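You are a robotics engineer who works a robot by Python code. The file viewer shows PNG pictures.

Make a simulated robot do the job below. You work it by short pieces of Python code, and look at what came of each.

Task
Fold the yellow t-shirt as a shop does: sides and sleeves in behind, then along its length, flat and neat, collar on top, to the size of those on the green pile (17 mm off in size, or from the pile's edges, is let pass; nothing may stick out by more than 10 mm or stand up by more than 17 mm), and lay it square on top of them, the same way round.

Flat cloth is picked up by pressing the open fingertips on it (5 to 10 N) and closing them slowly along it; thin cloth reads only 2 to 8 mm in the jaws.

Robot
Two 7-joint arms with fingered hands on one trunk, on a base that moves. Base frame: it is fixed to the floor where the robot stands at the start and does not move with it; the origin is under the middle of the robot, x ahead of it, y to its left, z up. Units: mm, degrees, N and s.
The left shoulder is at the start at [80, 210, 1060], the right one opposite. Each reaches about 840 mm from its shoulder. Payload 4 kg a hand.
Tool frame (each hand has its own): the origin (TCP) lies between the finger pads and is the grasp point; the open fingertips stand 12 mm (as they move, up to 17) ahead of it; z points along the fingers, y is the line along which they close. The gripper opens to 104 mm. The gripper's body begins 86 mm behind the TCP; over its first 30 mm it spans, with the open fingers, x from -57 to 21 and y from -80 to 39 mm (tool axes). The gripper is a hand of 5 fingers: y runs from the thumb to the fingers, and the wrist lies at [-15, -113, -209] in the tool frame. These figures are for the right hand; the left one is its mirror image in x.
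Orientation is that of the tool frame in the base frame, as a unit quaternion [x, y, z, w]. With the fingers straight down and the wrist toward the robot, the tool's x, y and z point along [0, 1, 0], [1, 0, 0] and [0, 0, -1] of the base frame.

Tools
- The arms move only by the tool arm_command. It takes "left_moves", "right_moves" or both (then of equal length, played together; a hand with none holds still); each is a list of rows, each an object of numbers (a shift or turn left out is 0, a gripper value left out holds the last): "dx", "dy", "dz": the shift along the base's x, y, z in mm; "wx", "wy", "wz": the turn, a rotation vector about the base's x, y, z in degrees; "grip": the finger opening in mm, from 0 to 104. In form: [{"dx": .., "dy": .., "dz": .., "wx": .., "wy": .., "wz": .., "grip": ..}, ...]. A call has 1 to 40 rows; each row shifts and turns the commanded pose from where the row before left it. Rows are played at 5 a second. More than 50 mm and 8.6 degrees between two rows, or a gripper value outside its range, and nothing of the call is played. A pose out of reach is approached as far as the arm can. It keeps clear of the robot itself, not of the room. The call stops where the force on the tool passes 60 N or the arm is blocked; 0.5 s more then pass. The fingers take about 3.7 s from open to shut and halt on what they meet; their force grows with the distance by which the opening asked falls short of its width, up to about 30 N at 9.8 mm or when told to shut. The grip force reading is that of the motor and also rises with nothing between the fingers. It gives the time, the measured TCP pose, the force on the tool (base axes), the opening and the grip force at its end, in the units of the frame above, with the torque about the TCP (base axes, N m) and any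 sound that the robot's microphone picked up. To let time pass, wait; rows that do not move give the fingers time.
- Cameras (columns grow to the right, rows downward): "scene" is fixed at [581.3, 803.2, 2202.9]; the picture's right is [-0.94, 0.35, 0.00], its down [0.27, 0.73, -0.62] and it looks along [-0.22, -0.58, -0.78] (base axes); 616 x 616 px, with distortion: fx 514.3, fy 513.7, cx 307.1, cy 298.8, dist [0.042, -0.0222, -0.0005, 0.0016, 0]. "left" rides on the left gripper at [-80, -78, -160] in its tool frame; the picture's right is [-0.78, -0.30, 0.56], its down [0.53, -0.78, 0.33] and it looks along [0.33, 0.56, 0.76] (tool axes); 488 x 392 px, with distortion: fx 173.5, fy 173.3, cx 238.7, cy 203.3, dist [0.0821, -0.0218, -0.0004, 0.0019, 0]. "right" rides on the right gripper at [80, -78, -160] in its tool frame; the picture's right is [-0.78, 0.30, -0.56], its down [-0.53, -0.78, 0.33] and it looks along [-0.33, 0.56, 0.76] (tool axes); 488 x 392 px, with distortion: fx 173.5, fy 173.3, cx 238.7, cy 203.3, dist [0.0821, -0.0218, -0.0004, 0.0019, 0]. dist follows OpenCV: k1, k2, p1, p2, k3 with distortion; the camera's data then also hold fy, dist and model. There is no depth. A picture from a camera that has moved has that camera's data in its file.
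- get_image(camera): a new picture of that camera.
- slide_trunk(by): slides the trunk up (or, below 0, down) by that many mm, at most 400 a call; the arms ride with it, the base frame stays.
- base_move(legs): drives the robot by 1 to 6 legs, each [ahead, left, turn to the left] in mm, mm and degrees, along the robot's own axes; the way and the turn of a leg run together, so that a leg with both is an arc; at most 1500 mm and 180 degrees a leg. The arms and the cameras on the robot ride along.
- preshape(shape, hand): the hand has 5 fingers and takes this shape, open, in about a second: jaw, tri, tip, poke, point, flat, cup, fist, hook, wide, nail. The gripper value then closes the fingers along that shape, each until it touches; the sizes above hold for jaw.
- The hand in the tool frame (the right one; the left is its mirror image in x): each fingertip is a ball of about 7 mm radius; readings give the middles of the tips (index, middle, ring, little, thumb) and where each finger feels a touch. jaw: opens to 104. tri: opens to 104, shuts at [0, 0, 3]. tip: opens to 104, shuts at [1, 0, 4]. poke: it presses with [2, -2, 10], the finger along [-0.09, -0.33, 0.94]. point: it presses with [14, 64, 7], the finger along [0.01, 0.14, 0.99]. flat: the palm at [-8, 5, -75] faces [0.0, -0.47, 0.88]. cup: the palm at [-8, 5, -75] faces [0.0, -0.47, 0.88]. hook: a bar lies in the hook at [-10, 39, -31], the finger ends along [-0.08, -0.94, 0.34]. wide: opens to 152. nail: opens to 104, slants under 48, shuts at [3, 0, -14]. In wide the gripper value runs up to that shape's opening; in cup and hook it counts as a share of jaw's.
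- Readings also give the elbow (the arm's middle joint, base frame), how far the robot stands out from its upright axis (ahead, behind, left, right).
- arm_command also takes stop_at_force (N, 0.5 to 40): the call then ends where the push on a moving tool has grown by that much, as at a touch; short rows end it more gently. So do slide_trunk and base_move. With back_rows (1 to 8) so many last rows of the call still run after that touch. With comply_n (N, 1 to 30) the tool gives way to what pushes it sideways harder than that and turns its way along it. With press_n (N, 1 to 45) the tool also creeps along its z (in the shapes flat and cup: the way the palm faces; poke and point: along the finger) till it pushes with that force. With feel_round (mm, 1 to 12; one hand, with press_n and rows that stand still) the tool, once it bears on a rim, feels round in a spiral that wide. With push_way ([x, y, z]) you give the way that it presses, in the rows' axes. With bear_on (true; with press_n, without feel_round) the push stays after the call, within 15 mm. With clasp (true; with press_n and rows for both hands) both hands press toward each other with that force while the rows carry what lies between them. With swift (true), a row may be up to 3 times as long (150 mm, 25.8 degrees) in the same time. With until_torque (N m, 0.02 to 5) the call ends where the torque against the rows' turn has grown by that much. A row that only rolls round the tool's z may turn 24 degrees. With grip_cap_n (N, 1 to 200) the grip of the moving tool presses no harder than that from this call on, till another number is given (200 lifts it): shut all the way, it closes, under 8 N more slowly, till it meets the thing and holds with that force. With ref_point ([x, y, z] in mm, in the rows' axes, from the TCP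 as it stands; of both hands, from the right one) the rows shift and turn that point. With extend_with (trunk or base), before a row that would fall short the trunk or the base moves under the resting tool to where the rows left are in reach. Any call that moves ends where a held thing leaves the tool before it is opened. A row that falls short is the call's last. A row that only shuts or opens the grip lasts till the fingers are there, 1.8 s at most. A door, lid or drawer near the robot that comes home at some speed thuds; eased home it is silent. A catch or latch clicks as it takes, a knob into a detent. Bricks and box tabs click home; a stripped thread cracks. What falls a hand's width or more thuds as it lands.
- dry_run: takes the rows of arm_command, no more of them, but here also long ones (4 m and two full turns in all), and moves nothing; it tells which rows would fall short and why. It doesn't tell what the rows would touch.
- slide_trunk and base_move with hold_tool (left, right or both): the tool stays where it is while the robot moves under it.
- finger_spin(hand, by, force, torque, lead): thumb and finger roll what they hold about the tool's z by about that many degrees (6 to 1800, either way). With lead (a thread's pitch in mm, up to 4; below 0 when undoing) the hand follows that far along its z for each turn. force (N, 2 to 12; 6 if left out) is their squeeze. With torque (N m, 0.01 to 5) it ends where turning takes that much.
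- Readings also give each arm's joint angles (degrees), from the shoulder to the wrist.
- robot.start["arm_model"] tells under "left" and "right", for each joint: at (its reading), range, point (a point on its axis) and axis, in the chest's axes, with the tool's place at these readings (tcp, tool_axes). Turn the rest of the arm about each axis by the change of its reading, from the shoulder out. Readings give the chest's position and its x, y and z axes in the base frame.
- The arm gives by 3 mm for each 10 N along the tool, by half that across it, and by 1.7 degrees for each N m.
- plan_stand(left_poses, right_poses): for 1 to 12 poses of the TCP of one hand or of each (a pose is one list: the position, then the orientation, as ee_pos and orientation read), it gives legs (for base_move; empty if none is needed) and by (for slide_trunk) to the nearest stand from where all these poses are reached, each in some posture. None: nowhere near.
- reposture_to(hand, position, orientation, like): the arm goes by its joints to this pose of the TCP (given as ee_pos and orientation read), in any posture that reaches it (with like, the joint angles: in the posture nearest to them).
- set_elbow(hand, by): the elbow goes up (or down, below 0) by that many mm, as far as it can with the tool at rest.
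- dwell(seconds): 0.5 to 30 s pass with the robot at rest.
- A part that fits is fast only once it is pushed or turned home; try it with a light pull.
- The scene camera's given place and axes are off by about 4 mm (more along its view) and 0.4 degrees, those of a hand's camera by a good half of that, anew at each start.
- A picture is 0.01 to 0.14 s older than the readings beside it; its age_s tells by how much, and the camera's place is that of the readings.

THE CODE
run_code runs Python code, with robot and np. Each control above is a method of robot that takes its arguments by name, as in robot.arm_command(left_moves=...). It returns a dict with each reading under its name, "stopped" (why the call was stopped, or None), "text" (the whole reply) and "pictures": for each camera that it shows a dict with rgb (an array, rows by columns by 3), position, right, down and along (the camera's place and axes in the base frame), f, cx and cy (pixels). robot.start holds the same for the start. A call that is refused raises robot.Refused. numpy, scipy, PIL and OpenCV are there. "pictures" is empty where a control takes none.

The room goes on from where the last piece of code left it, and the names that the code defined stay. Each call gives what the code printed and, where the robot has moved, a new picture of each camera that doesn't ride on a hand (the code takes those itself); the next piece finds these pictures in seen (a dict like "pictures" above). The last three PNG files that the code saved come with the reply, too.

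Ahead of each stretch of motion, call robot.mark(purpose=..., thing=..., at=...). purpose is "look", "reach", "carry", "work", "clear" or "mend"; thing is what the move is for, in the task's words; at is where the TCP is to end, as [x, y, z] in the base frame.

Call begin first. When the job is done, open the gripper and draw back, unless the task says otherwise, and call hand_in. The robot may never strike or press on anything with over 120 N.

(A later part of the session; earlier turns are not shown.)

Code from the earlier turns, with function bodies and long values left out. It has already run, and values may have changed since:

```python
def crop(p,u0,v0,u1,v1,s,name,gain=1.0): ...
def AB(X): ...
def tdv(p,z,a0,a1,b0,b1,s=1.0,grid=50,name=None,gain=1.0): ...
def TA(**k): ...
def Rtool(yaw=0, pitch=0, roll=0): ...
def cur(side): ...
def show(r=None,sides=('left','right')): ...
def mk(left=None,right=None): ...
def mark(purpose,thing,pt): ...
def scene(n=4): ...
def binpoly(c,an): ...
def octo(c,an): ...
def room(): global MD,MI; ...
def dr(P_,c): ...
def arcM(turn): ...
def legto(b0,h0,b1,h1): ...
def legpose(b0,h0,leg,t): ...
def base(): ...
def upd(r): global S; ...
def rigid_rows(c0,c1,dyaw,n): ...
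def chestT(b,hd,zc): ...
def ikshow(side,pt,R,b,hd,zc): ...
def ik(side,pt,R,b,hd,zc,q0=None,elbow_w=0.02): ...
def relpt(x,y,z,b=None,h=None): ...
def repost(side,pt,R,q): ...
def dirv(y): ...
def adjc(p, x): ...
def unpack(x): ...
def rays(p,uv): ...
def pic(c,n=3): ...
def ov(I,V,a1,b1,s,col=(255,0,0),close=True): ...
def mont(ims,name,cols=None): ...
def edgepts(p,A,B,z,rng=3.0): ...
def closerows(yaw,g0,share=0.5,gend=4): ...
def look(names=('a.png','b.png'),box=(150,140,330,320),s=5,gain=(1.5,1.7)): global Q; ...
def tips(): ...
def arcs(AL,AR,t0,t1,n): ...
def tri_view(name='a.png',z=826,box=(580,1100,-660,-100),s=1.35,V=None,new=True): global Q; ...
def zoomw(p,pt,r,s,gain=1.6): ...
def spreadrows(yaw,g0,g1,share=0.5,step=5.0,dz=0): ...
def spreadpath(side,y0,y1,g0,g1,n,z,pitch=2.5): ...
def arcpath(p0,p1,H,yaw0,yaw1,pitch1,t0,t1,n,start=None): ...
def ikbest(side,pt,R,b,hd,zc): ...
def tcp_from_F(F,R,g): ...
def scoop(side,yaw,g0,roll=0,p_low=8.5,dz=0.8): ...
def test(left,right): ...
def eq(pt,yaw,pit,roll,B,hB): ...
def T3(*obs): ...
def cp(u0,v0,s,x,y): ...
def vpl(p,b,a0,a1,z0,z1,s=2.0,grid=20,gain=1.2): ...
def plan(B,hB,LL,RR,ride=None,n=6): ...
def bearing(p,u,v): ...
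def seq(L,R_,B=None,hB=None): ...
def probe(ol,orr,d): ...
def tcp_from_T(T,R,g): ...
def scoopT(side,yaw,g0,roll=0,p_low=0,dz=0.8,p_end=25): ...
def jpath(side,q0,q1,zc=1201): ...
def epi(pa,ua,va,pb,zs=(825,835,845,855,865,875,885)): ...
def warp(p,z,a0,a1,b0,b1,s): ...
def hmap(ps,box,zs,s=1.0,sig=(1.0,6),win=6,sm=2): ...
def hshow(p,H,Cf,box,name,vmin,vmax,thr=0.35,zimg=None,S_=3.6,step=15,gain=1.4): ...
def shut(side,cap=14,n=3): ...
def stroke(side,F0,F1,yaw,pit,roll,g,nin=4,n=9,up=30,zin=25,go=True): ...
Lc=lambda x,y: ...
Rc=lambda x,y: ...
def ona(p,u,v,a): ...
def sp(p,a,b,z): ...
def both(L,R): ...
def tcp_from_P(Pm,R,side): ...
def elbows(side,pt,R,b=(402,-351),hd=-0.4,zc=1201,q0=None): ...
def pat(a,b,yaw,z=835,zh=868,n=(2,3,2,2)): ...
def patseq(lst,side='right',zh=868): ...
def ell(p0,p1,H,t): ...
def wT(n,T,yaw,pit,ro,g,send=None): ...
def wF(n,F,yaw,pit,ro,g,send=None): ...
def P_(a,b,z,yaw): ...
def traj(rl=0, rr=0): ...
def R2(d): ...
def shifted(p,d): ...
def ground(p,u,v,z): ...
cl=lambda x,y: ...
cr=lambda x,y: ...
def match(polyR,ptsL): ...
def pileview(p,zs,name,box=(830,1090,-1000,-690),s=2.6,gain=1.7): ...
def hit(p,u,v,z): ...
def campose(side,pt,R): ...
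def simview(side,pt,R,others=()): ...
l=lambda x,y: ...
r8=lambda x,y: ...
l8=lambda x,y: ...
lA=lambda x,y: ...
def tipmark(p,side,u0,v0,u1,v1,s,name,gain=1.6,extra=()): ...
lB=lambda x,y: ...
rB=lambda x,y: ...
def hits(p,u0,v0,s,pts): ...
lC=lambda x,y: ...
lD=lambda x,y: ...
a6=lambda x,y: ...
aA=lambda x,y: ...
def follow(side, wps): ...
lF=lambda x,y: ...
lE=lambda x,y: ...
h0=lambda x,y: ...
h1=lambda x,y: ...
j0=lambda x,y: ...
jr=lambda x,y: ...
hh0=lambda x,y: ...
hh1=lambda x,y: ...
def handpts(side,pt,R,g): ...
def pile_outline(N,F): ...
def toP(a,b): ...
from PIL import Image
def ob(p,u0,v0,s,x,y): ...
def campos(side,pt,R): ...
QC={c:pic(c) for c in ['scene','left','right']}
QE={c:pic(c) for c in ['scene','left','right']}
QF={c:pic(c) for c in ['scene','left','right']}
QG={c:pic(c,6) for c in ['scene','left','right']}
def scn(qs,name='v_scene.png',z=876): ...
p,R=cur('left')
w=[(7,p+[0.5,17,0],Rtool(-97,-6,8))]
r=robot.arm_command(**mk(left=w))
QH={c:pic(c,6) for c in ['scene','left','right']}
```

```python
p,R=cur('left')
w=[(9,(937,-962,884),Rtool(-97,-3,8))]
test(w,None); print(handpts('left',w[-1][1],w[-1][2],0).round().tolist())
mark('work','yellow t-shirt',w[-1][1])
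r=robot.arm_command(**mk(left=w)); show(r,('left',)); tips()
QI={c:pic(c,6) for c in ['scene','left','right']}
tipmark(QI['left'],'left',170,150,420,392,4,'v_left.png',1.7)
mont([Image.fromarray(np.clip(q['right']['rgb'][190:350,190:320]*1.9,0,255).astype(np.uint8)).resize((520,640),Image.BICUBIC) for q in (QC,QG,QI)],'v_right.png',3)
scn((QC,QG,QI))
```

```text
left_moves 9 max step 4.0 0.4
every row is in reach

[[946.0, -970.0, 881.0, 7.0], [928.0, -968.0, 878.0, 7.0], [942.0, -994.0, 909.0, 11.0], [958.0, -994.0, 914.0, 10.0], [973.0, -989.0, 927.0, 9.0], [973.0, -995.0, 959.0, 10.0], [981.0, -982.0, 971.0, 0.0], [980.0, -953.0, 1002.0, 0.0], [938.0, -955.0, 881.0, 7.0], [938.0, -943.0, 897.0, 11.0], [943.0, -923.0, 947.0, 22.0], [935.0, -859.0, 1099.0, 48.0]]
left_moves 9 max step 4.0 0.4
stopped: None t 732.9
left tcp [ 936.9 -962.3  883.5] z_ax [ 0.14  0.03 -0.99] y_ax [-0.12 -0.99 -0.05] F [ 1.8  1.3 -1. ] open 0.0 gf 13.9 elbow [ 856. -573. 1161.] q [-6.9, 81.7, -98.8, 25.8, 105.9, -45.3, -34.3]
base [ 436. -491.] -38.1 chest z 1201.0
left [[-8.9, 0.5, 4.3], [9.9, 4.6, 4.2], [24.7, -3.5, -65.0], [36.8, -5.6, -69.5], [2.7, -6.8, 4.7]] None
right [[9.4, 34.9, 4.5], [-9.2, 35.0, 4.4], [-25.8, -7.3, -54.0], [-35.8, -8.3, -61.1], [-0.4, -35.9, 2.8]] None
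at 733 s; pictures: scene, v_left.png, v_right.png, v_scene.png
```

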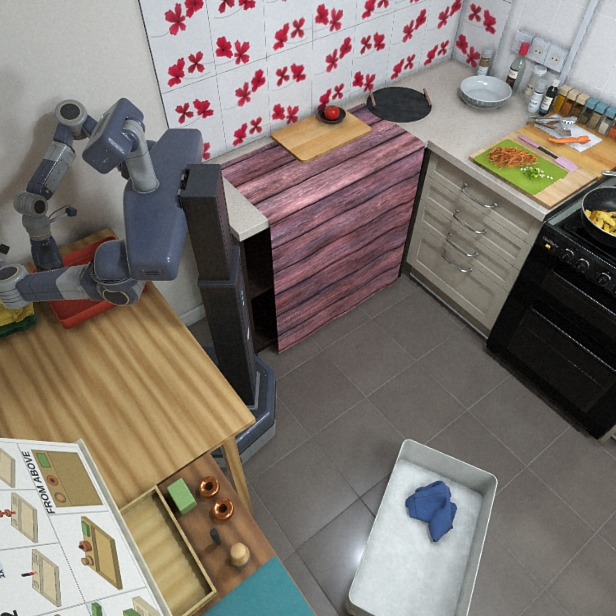

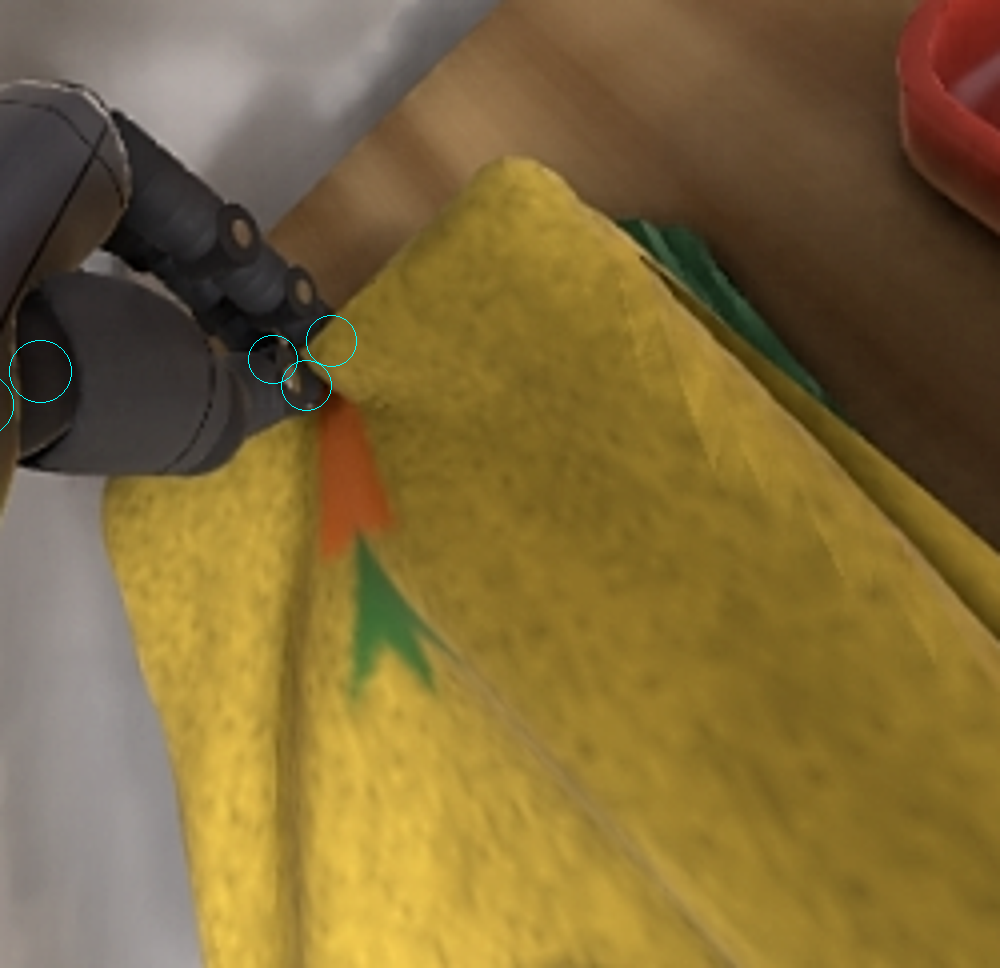

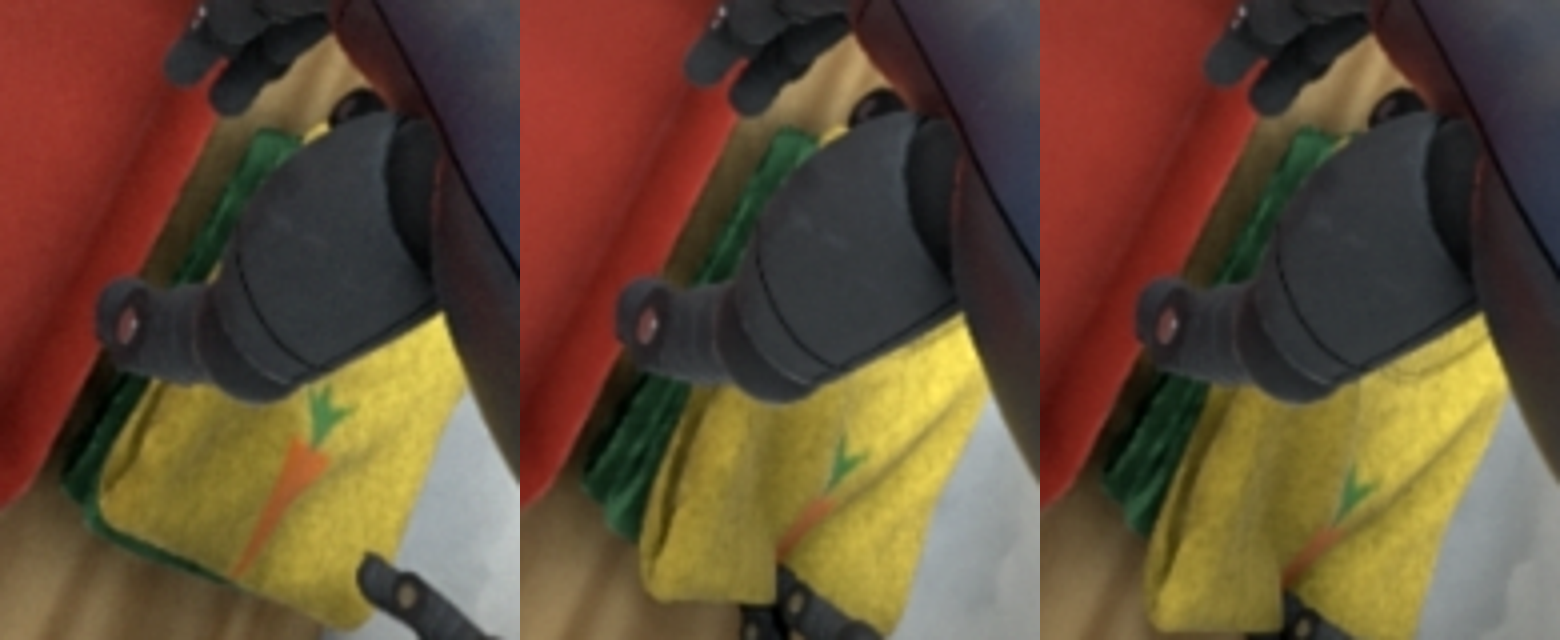

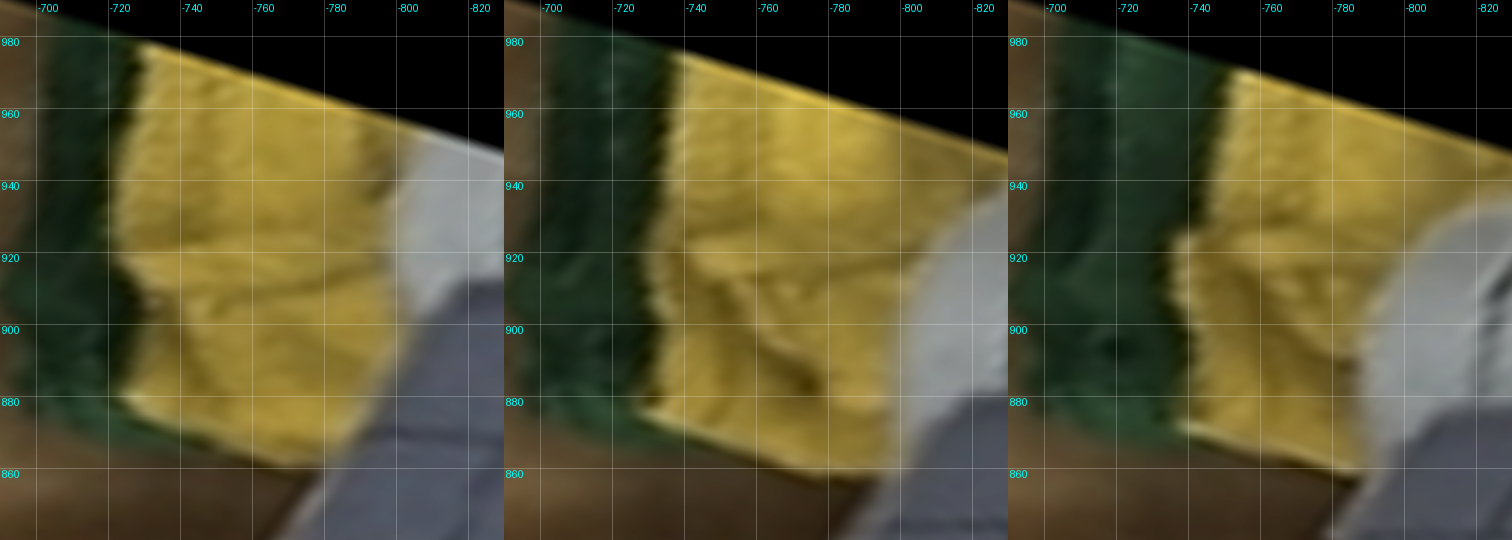

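```python
w=[wT(5,(938,-955,882),-97,8,8,25,25),wT(1,(938,-955,884),-97,10,8,26),wT(4,(940,-945,930),-95,14,8,26)]
for x in w: print(handpts('left',x[1],x[2],26).round()[:7].tolist())
mark('clear','yellow t-shirt',w[-1][1])
r=robot.arm_command(**mk(left=w)); show(r,('left',)); tips()
QJ={c:pic(c,6) for c in ['scene','left','right']}
print(AB(QJ['left']['position']).round())
tipmark(QJ['left'],'left',170,130,420,392,4,'v_left.png',1.7)
mont([Image.fromarray(np.clip(q['right']['rgb'][190:370,190:320]*1.9,0,255).astype(np.uint8)).resize((520,720),Image.BICUBIC) for q in (QC,QI,QJ)],'v_right.png',3)
pileview(QJ['left'],[870,885],'v_scene.png',box=(820,1060,-1000,-730),s=2.8)
```

```text
[[941.0, -995.0, 887.0, 7.0], [924.0, -993.0, 884.0, 7.0], [938.0, -1014.0, 919.0, 11.0], [956.0, -1001.0, 922.0, 10.0], [972.0, -993.0, 933.0, 9.0], [972.0, -994.0, 966.0, 10.0], [981.0, -978.0, 975.0, 0.0]]
[[941.0, -996.0, 890.0, 7.0], [924.0, -994.0, 888.0, 7.0], [938.0, -1013.0, 923.0, 11.0], [956.0, -1000.0, 926.0, 10.0], [972.0, -992.0, 936.0, 9.0], [972.0, -992.0, 969.0, 10.0], [981.0, -976.0, 977.0, 0.0]]
[[944.0, -985.0, 939.0, 7.0], [927.0, -984.0, 937.0, 7.0], [941.0, -1000.0, 973.0, 11.0], [959.0, -986.0, 975.0, 10.0], [975.0, -978.0, 985.0, 9.0], [976.0, -975.0, 1017.0, 10.0], [984.0, -958.0, 1024.0, 0.0]]
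left_moves 10 max step 18.0 2.2
stopped: None t 735.3
left tcp [ 936.9 -963.2  937.2] z_ax [ 0.11 -0.26 -0.96] y_ax [-0.12 -0.96  0.24] F [ 0.3 -1.7 -1.9] open 25.6 gf 0.1 elbow [ 901. -506. 1171.] q [8.5, 84.0, -99.0, 48.7, 107.8, -28.8, -31.1]
base [ 436. -491.] -38.1 chest z 1199.2
left [[-8.8, 20.3, 4.0], [9.3, 20.4, 4.1], [24.5, -6.5, -54.2], [35.4, -8.2, -62.0], [0.0, -21.6, 3.7]] None
right [[9.4, 34.9, 4.5], [-9.2, 35.0, 4.4], [-25.8, -7.3, -54.0], [-35.8, -8.3, -61.1], [-0.4, -35.9, 2.8]] None
[ 850. -845. 1061.]
at 735 s; pictures: scene, v_left.png, v_right.png, v_scene.png
```

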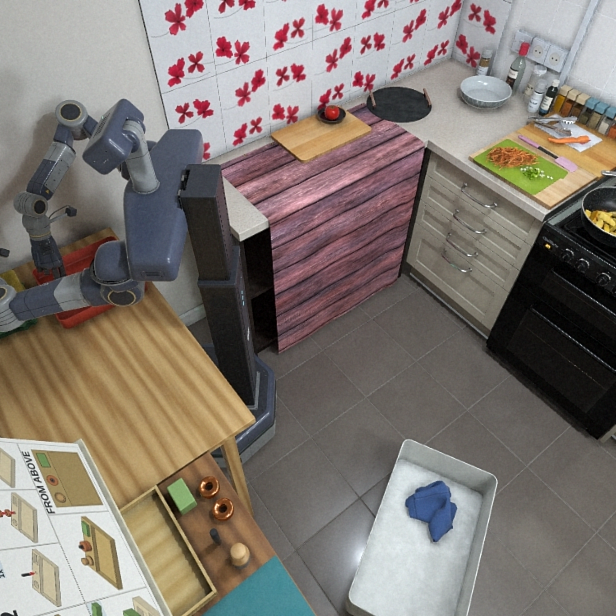

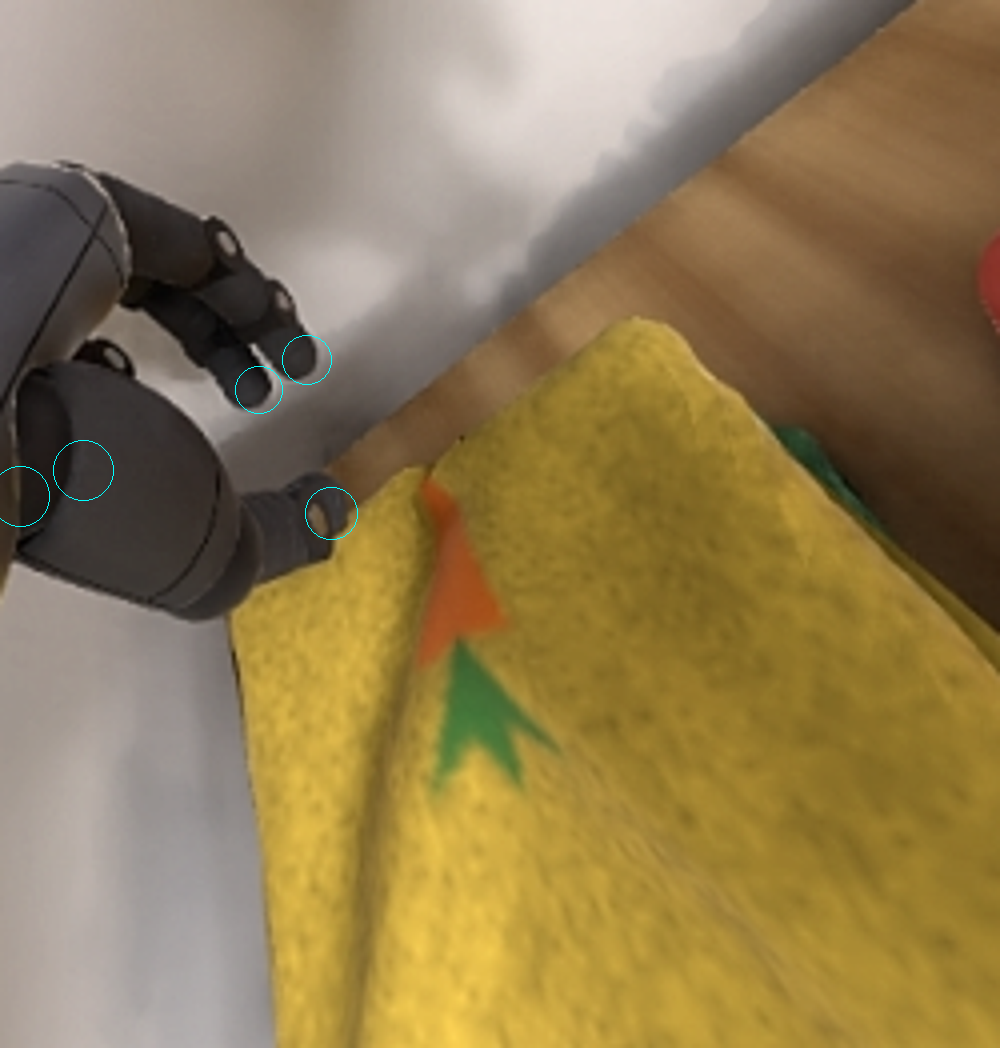

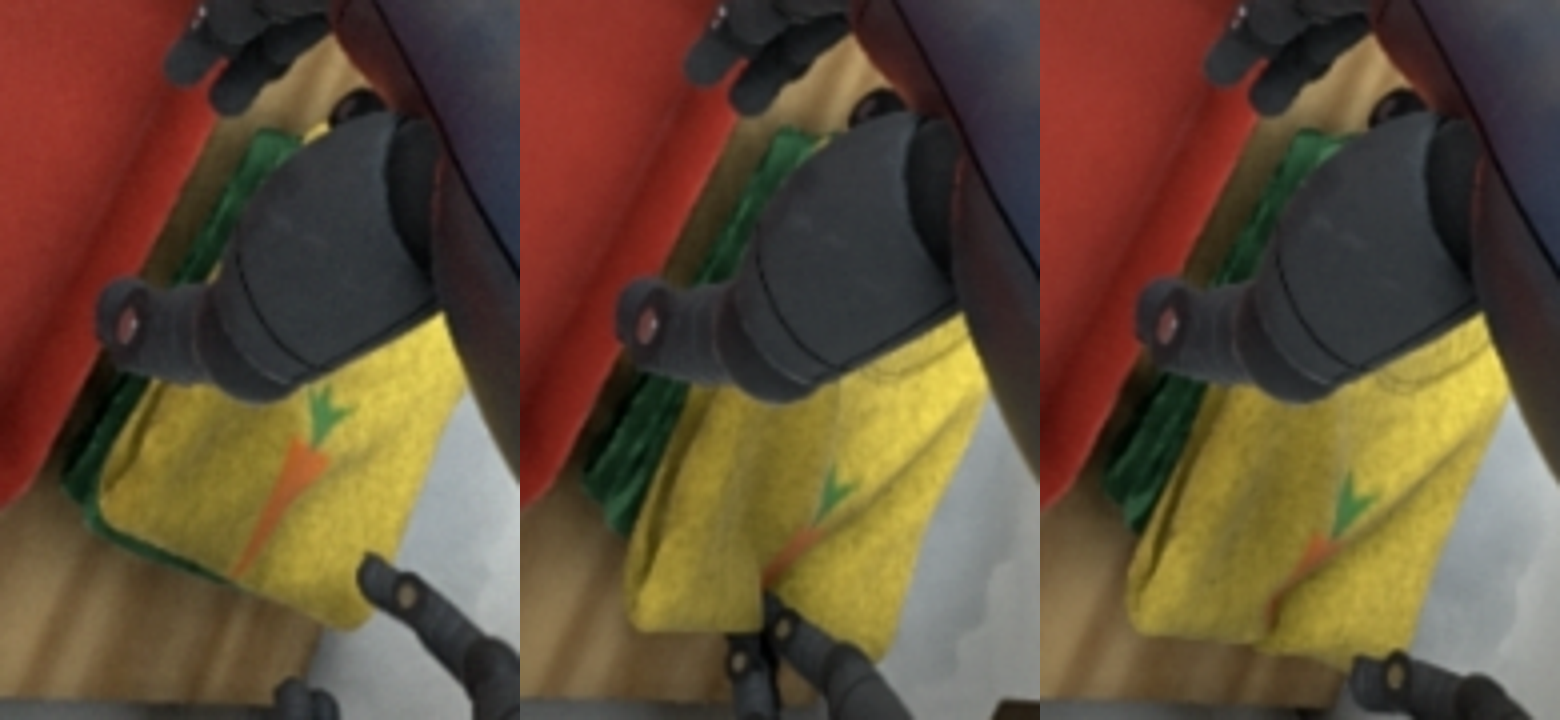

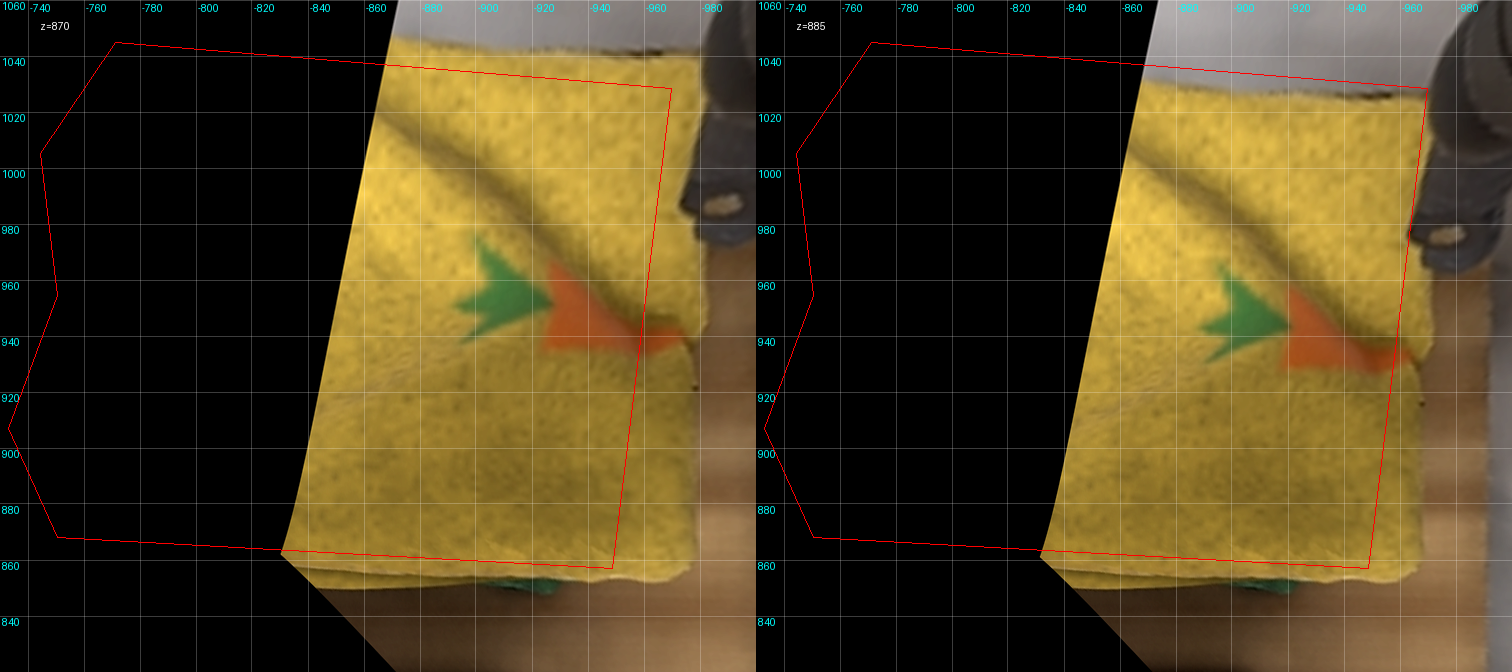

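```python
w=[(5,(962,-850,950),Rtool(-92,20,6),30),(5,(990,-745,940),Rtool(-88,28,5),30)]
follow('left',w); k=mk(left=w)
mark('reach','collar of the yellow t-shirt',w[-1][1])
r=robot.arm_command(left_moves=k['left_moves'][:5]); upd(r)
QK0={c:pic(c,6) for c in ['left']}
r=robot.arm_command(left_moves=k['left_moves'][5:]); show(r,('left',))
QK={c:pic(c,6) for c in ['scene','left','right']}
print(AB(QK0['left']['position']).round(),AB(QK['left']['position']).round())
crop(QK0['left'],200,110,460,392,4,'v_right.png',1.7)
crop(QK['left'],220,80,440,280,5,'v_left.png',1.7)
box=(830,1070,-990,-710)
H,Cf=hmap([QK0['left'],QK['left']],box,np.arange(850,920,1.0),win=4)
hshow(QK0['left'],H,Cf,box,'v_scene.png',855,910,zimg=884,S_=3.2,step=15)
```

```text
left q [ 57.  70. -94.  84. 111. -26. -52.] elbow/wrist end (array([ 888., -264., 1097.]), array([ 987., -547., 1072.])) min b elbow -482.0 min z 1097.0
left_moves 10 max step 24.2 1.7
stopped: None t 739.0
left tcp [ 990.5 -745.4  939.4] z_ax [ 0.09 -0.47 -0.88] y_ax [-0.   -0.88  0.47] F [-2.1 -0.2 -1.3] open 29.9 gf 0.2 elbow [ 891. -261. 1099.] q [58.1, 69.9, -95.3, 86.1, 110.5, -24.7, -50.4]
base [ 436. -491.] -38.1 chest z 1200.2
[ 875. -725. 1065.] [ 897. -610. 1038.]
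at 739 s; pictures: scene, v_right.png, v_left.png, v_scene.png
```

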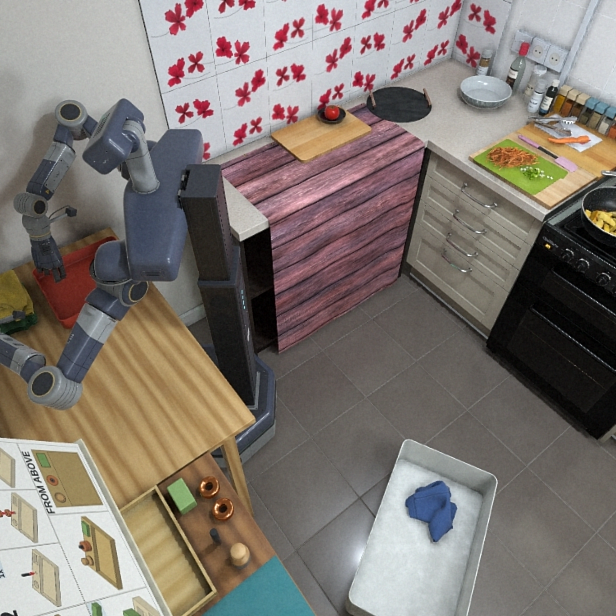

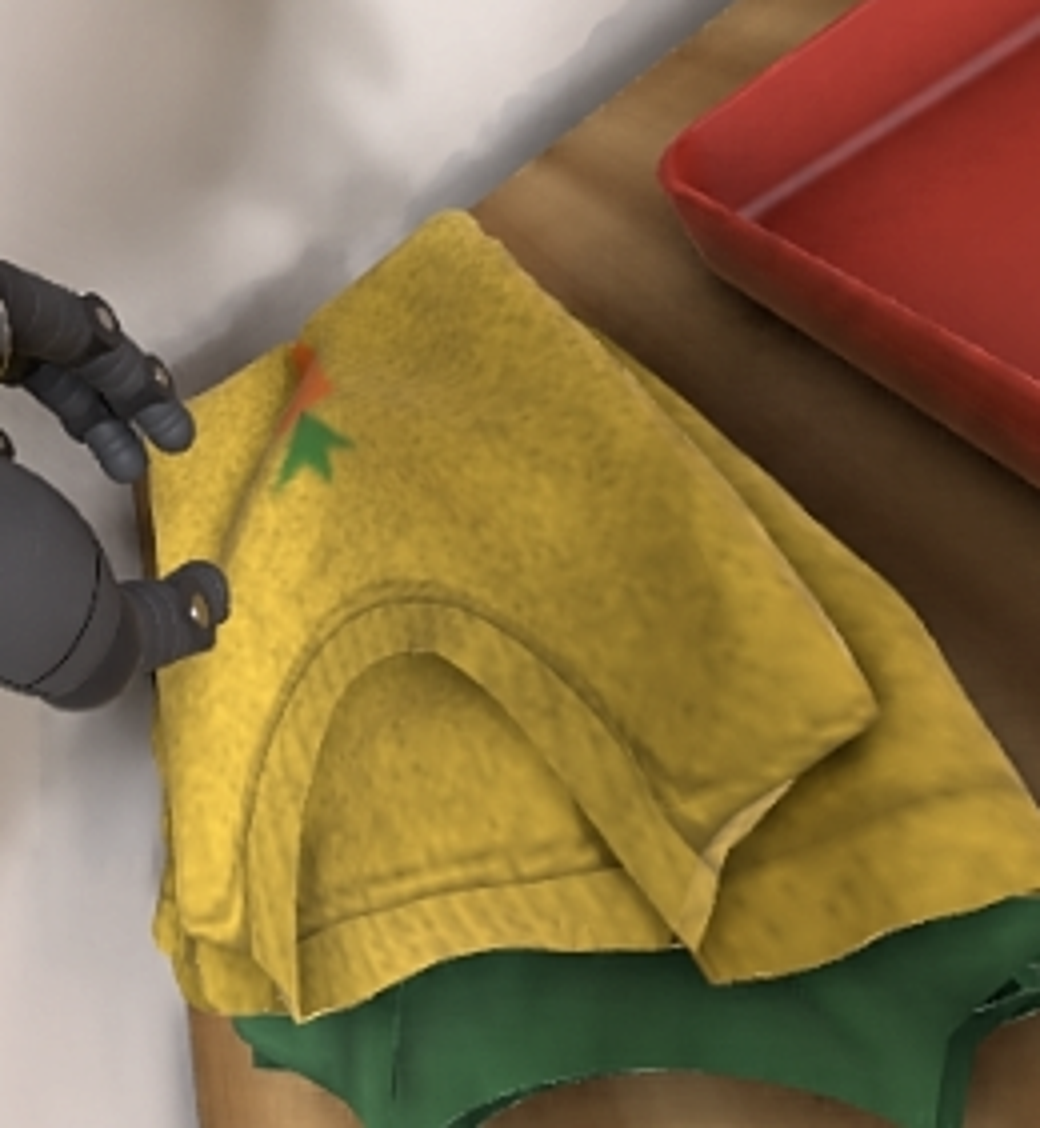

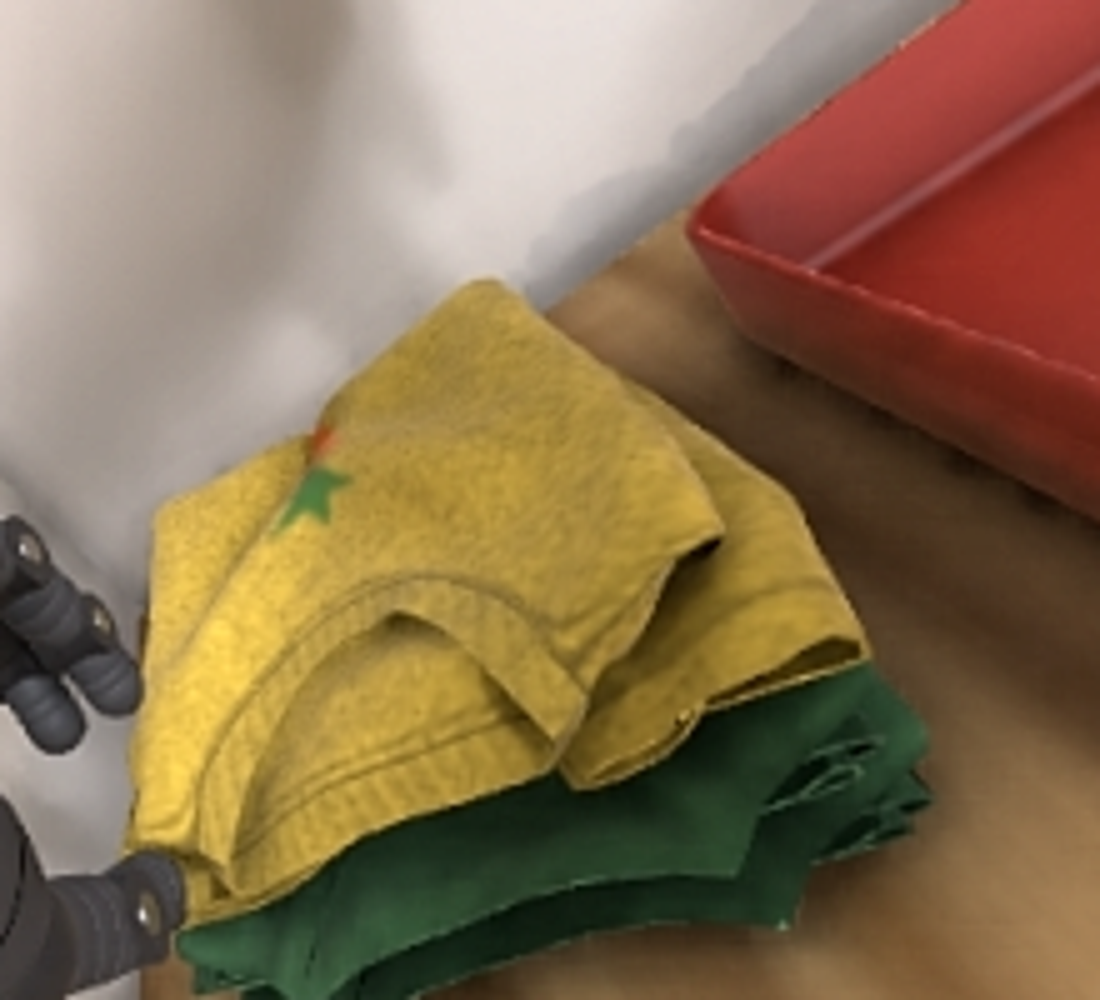

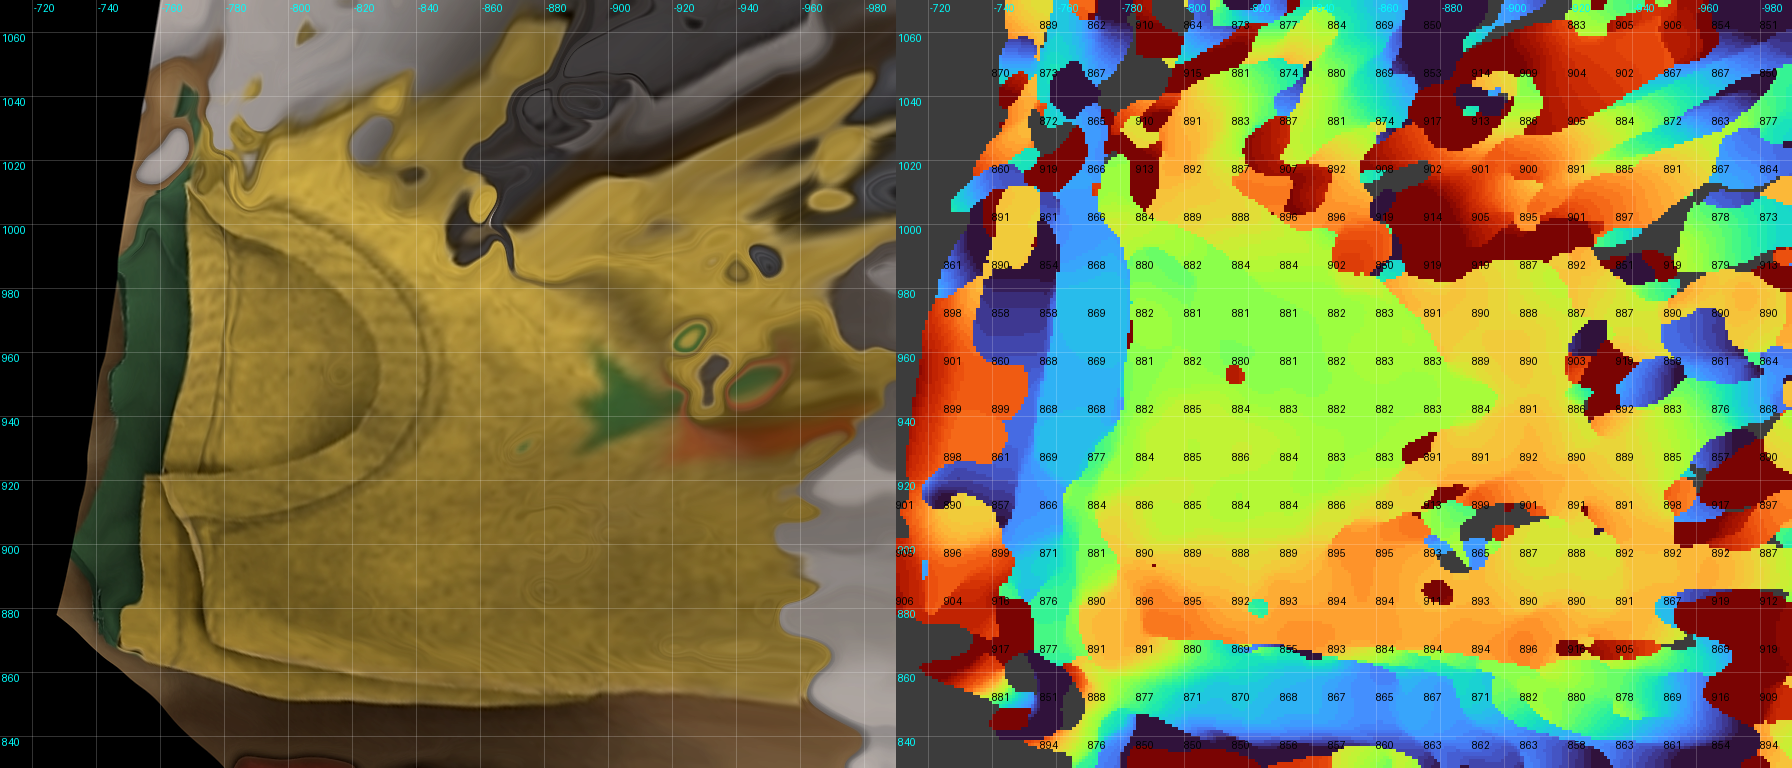

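```python
k0=lambda x,y:(QK0['left'],*cp(200,110,4,x,y)); k1=lambda x,y:(QK['left'],*cp(220,80,5,x,y))
F=dict(neartip=(k0(697,952),k1(553,762)),fartip=(k0(300,1018),k1(237,895)),nearsh=(k0(877,712),k1(722,533)),shmid=(k0(792,780),k1(672,562)),flapin=(k0(713,982),k1(580,790)),
 kink=(k0(903,598),k1(790,492)),V=(k0(435,650),k1(398,612)),foldN=(k0(452,208),k1(487,278)),gtipN=(k0(940,1128),k1(738,875)),farsh=(k0(185,935),k1(133,838)),gfar=(k0(236,1022),k1(178,935)),farhem=(k0(205,1012),k1(190,922)),leafN=(k0(352,440),k1(350,480)),notch=(k0(300,338),k1(315,432)))
def st(X): return (round(-0.113*X[0]-0.994*X[1],1),round(0.994*X[0]-0.113*X[1],1))
for nm,o in F.items():
    X,r_=T3(*o); print(nm,X,np.round(r_,1),'s,t',st(X))
for z in (864,868,872): print('hemcorner',hit(QK['left'],*cp(220,80,5,868,657),z))
pileview(QK['left'],[860,870,880,890],'v_scene.png',box=(830,1070,-900,-700),s=3.2)
crop(QK['left'],235,215,315,290,13,'v_left.png',1.7)
crop(QK0['left'],225,300,305,392,11,'v_right.png',1.7)
```

```text
neartip [ 920. -759.  874.] [1.3 1.3] s,t (np.float64(650.5), np.float64(1000.2))
fartip [1008. -767.  875.] [0.3 0.3] s,t (np.float64(648.5), np.float64(1088.6))
nearsh [ 870. -777.  890.] [0.1 0.1] s,t (np.float64(674.0), np.float64(952.6))
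shmid [ 883. -769.  898.] [2.9 2.9] s,t (np.float64(664.6), np.float64(964.6))
flapin [ 921. -755.  867.] [0. 0.] s,t (np.float64(646.4), np.float64(1000.8))
kink [ 852. -796.  873.] [0.2 0.2] s,t (np.float64(694.9), np.float64(936.8))
V [ 935. -822.  884.] [0.2 0.2] s,t (np.float64(711.4), np.float64(1022.3))
foldN [ 855. -965.  887.] [0.1 0.1] s,t (np.float64(862.6), np.float64(958.9))
gtipN [ 906. -734.  851.] [1.2 1.2] s,t (np.float64(627.2), np.float64(983.5))
farsh [1026. -785.  895.] [1.2 1.2] s,t (np.float64(664.4), np.float64(1108.5))
gfar [1036. -773.  866.] [0.4 0.4] s,t (np.float64(651.3), np.float64(1117.1))
farhem [1035. -775.  871.] [5.4 5.4] s,t (np.float64(653.4), np.float64(1116.4))
leafN [ 929. -895.  889.] [0.7 0.7] s,t (np.float64(784.7), np.float64(1024.6))
notch [ 935. -978.  875.] [1.9 1.9] s,t (np.float64(866.5), np.float64(1039.9))
hemcorner [ 865.4 -756.6  864. ]
hemcorner [ 866.1 -753.3  868. ]
hemcorner [ 866.9 -749.9  872. ]
at 739 s; pictures: v_scene.png, v_left.png, v_right.png
```

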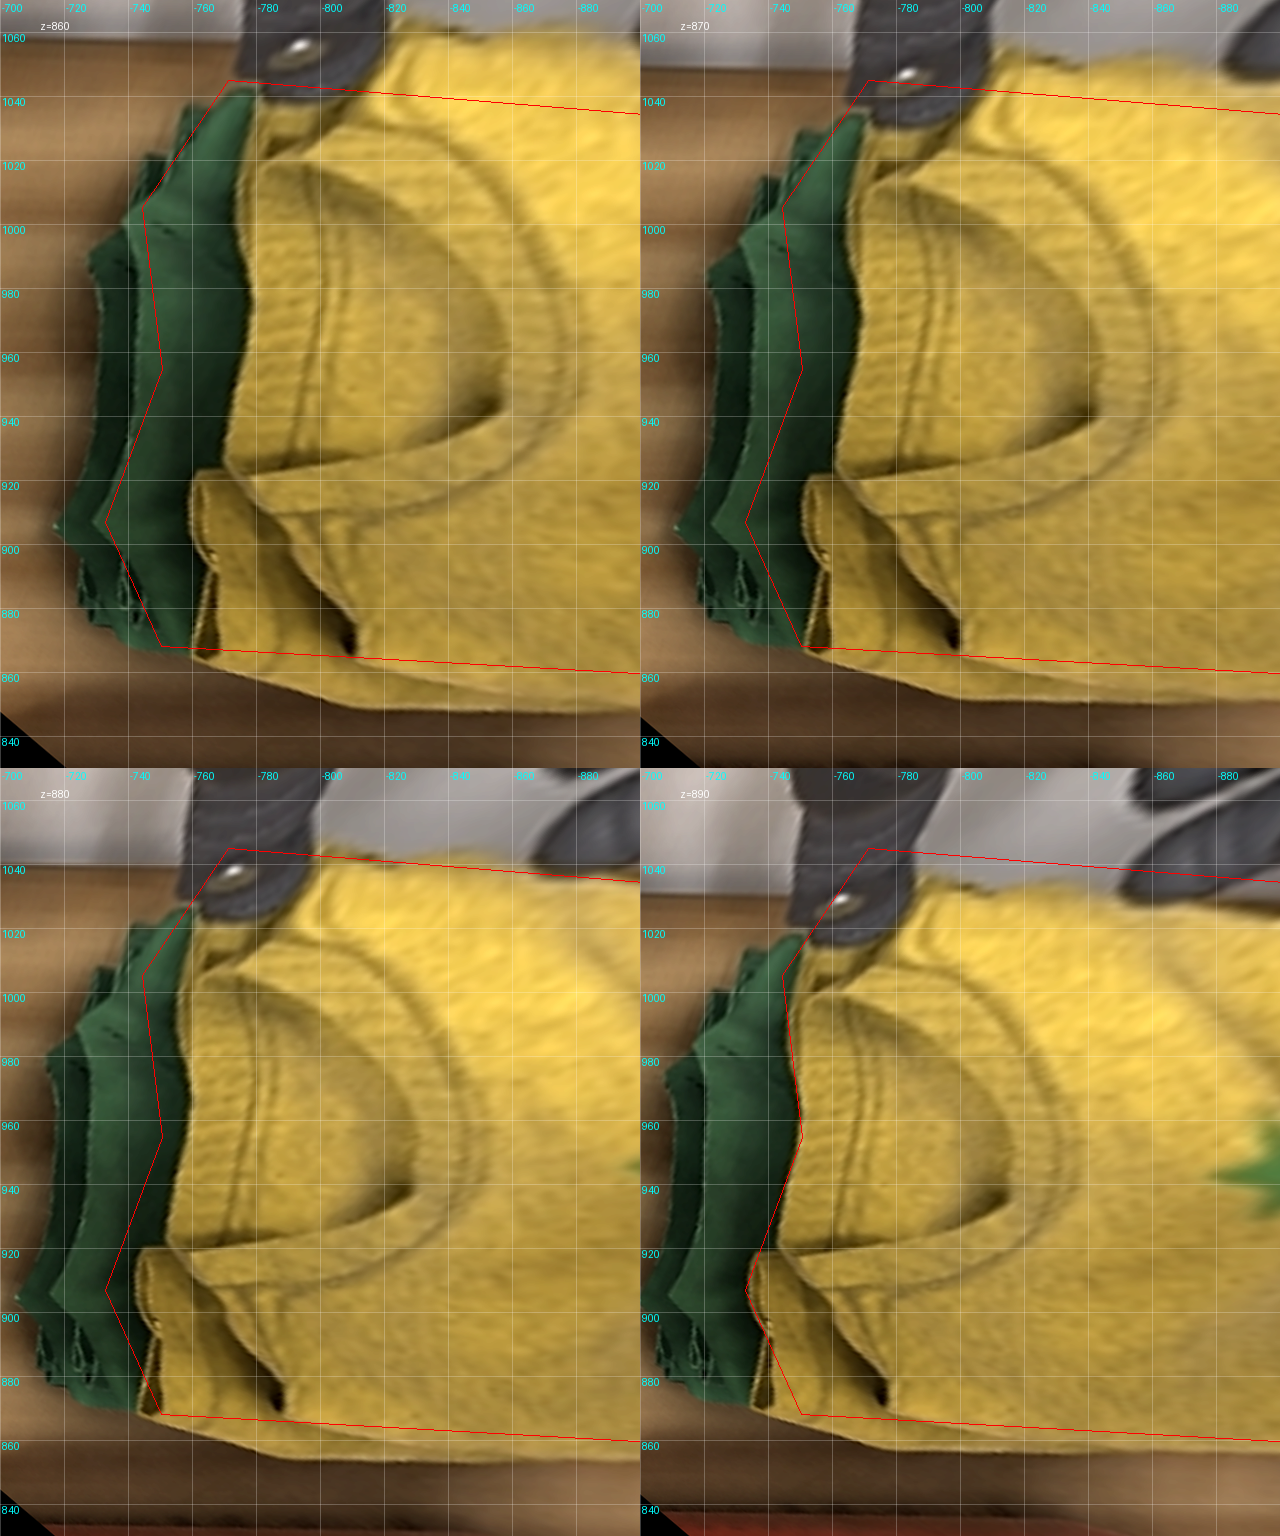

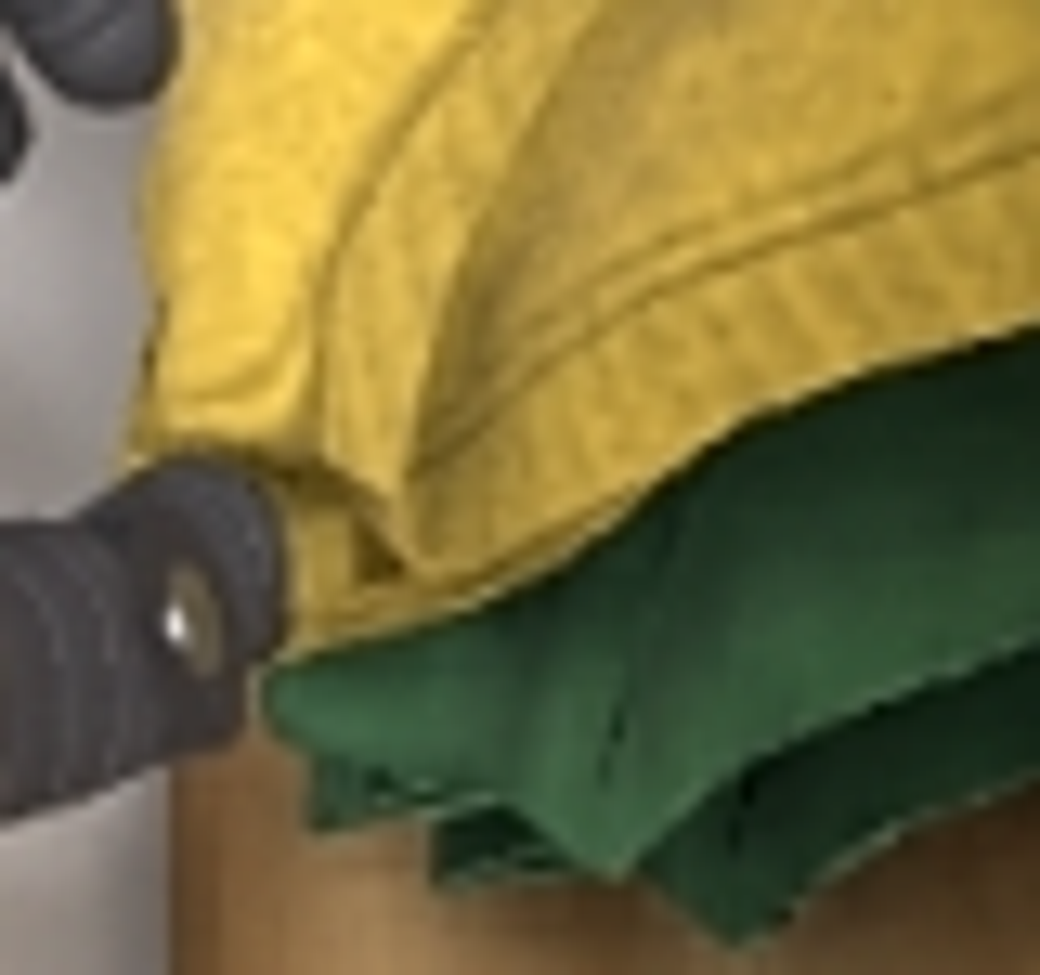

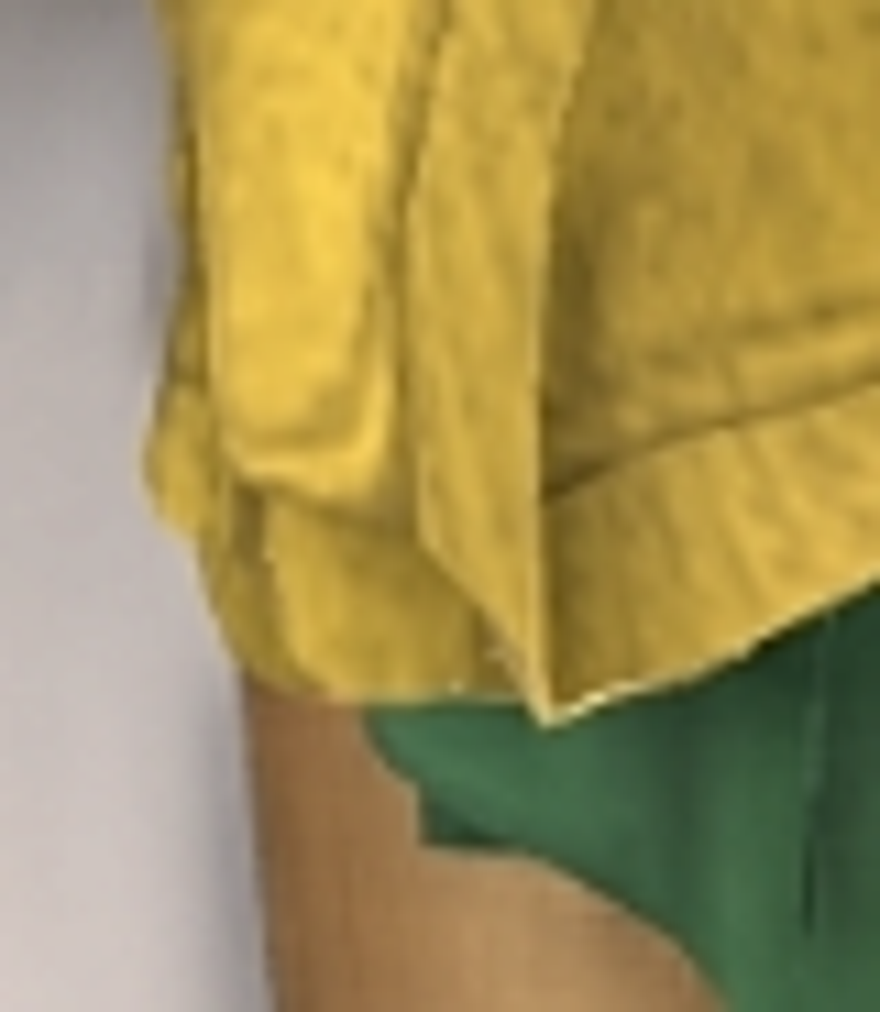

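```python
Lr=(-90,37,2); Rr=(99,-38,-13)
L=[wT(4,(978,-735,912),*Lr,34,34),wT(3,(976,-742,890),*Lr,34),wT(3,(976,-752,870),*Lr,34)]
R_=[(4,(835,-762,948),Rtool(95,-33,-12),40),wF(3,(888,-740,908),*Rr,40),wF(3,(893,-750,882),*Rr,40)]
follow('left',L); follow('right',R_); test(L,R_)
print(handpts('left',L[-1][1],L[-1][2],34).round().tolist()); print(handpts('right',R_[-1][1],R_[-1][2],40).round().tolist()); print(campos('left',L[-1][1],L[-1][2]))
```

```text
left q [ 54.  50. -84.  74. 119. -32. -78.] elbow/wrist end (array([ 840., -292., 1005.]), array([ 987., -554.,  986.])) min b elbow -292.0 min z 1005.0
right q [  -5.   97. -117.   65.  -77.   57.  110.] elbow/wrist end (array([ 608., -878., 1245.]), array([ 848., -736., 1133.])) min b elbow -951.0 min z 1245.0
left_moves 10 max step 8.5 2.4
right_moves 10 max step 27.9 3.0
every row is in reach

[[984.0, -792.0, 898.0, 7.0], [966.0, -792.0, 897.0, 7.0], [986.0, -793.0, 935.0, 11.0], [1003.0, -776.0, 927.0, 10.0], [1019.0, -763.0, 930.0, 9.0], [1023.0, -748.0, 959.0, 10.0], [1031.0, -730.0, 958.0, 0.0], [1031.0, -688.0, 964.0, 0.0], [976.0, -753.0, 870.0, 7.0], [976.0, -733.0, 874.0, 11.0], [985.0, -686.0, 899.0, 22.0], [987.0, -554.0, 986.0, 48.0]]
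[[902.0, -749.0, 884.0, 7.0], [884.0, -751.0, 880.0, 7.0], [897.0, -713.0, 893.0, 11.0], [912.0, -726.0, 912.0, 10.0], [925.0, -724.0, 928.0, 9.0], [921.0, -701.0, 951.0, 10.0], [926.0, -706.0, 969.0, 0.0], [917.0, -713.0, 1010.0, 0.0], [892.0, -793.0, 915.0, 7.0], [888.0, -794.0, 934.0, 11.0], [884.0, -783.0, 987.0, 22.0], [848.0, -736.0, 1133.0, 48.0]]
[ 893. -611.  964.]
at 739 s; pictures: scene
```

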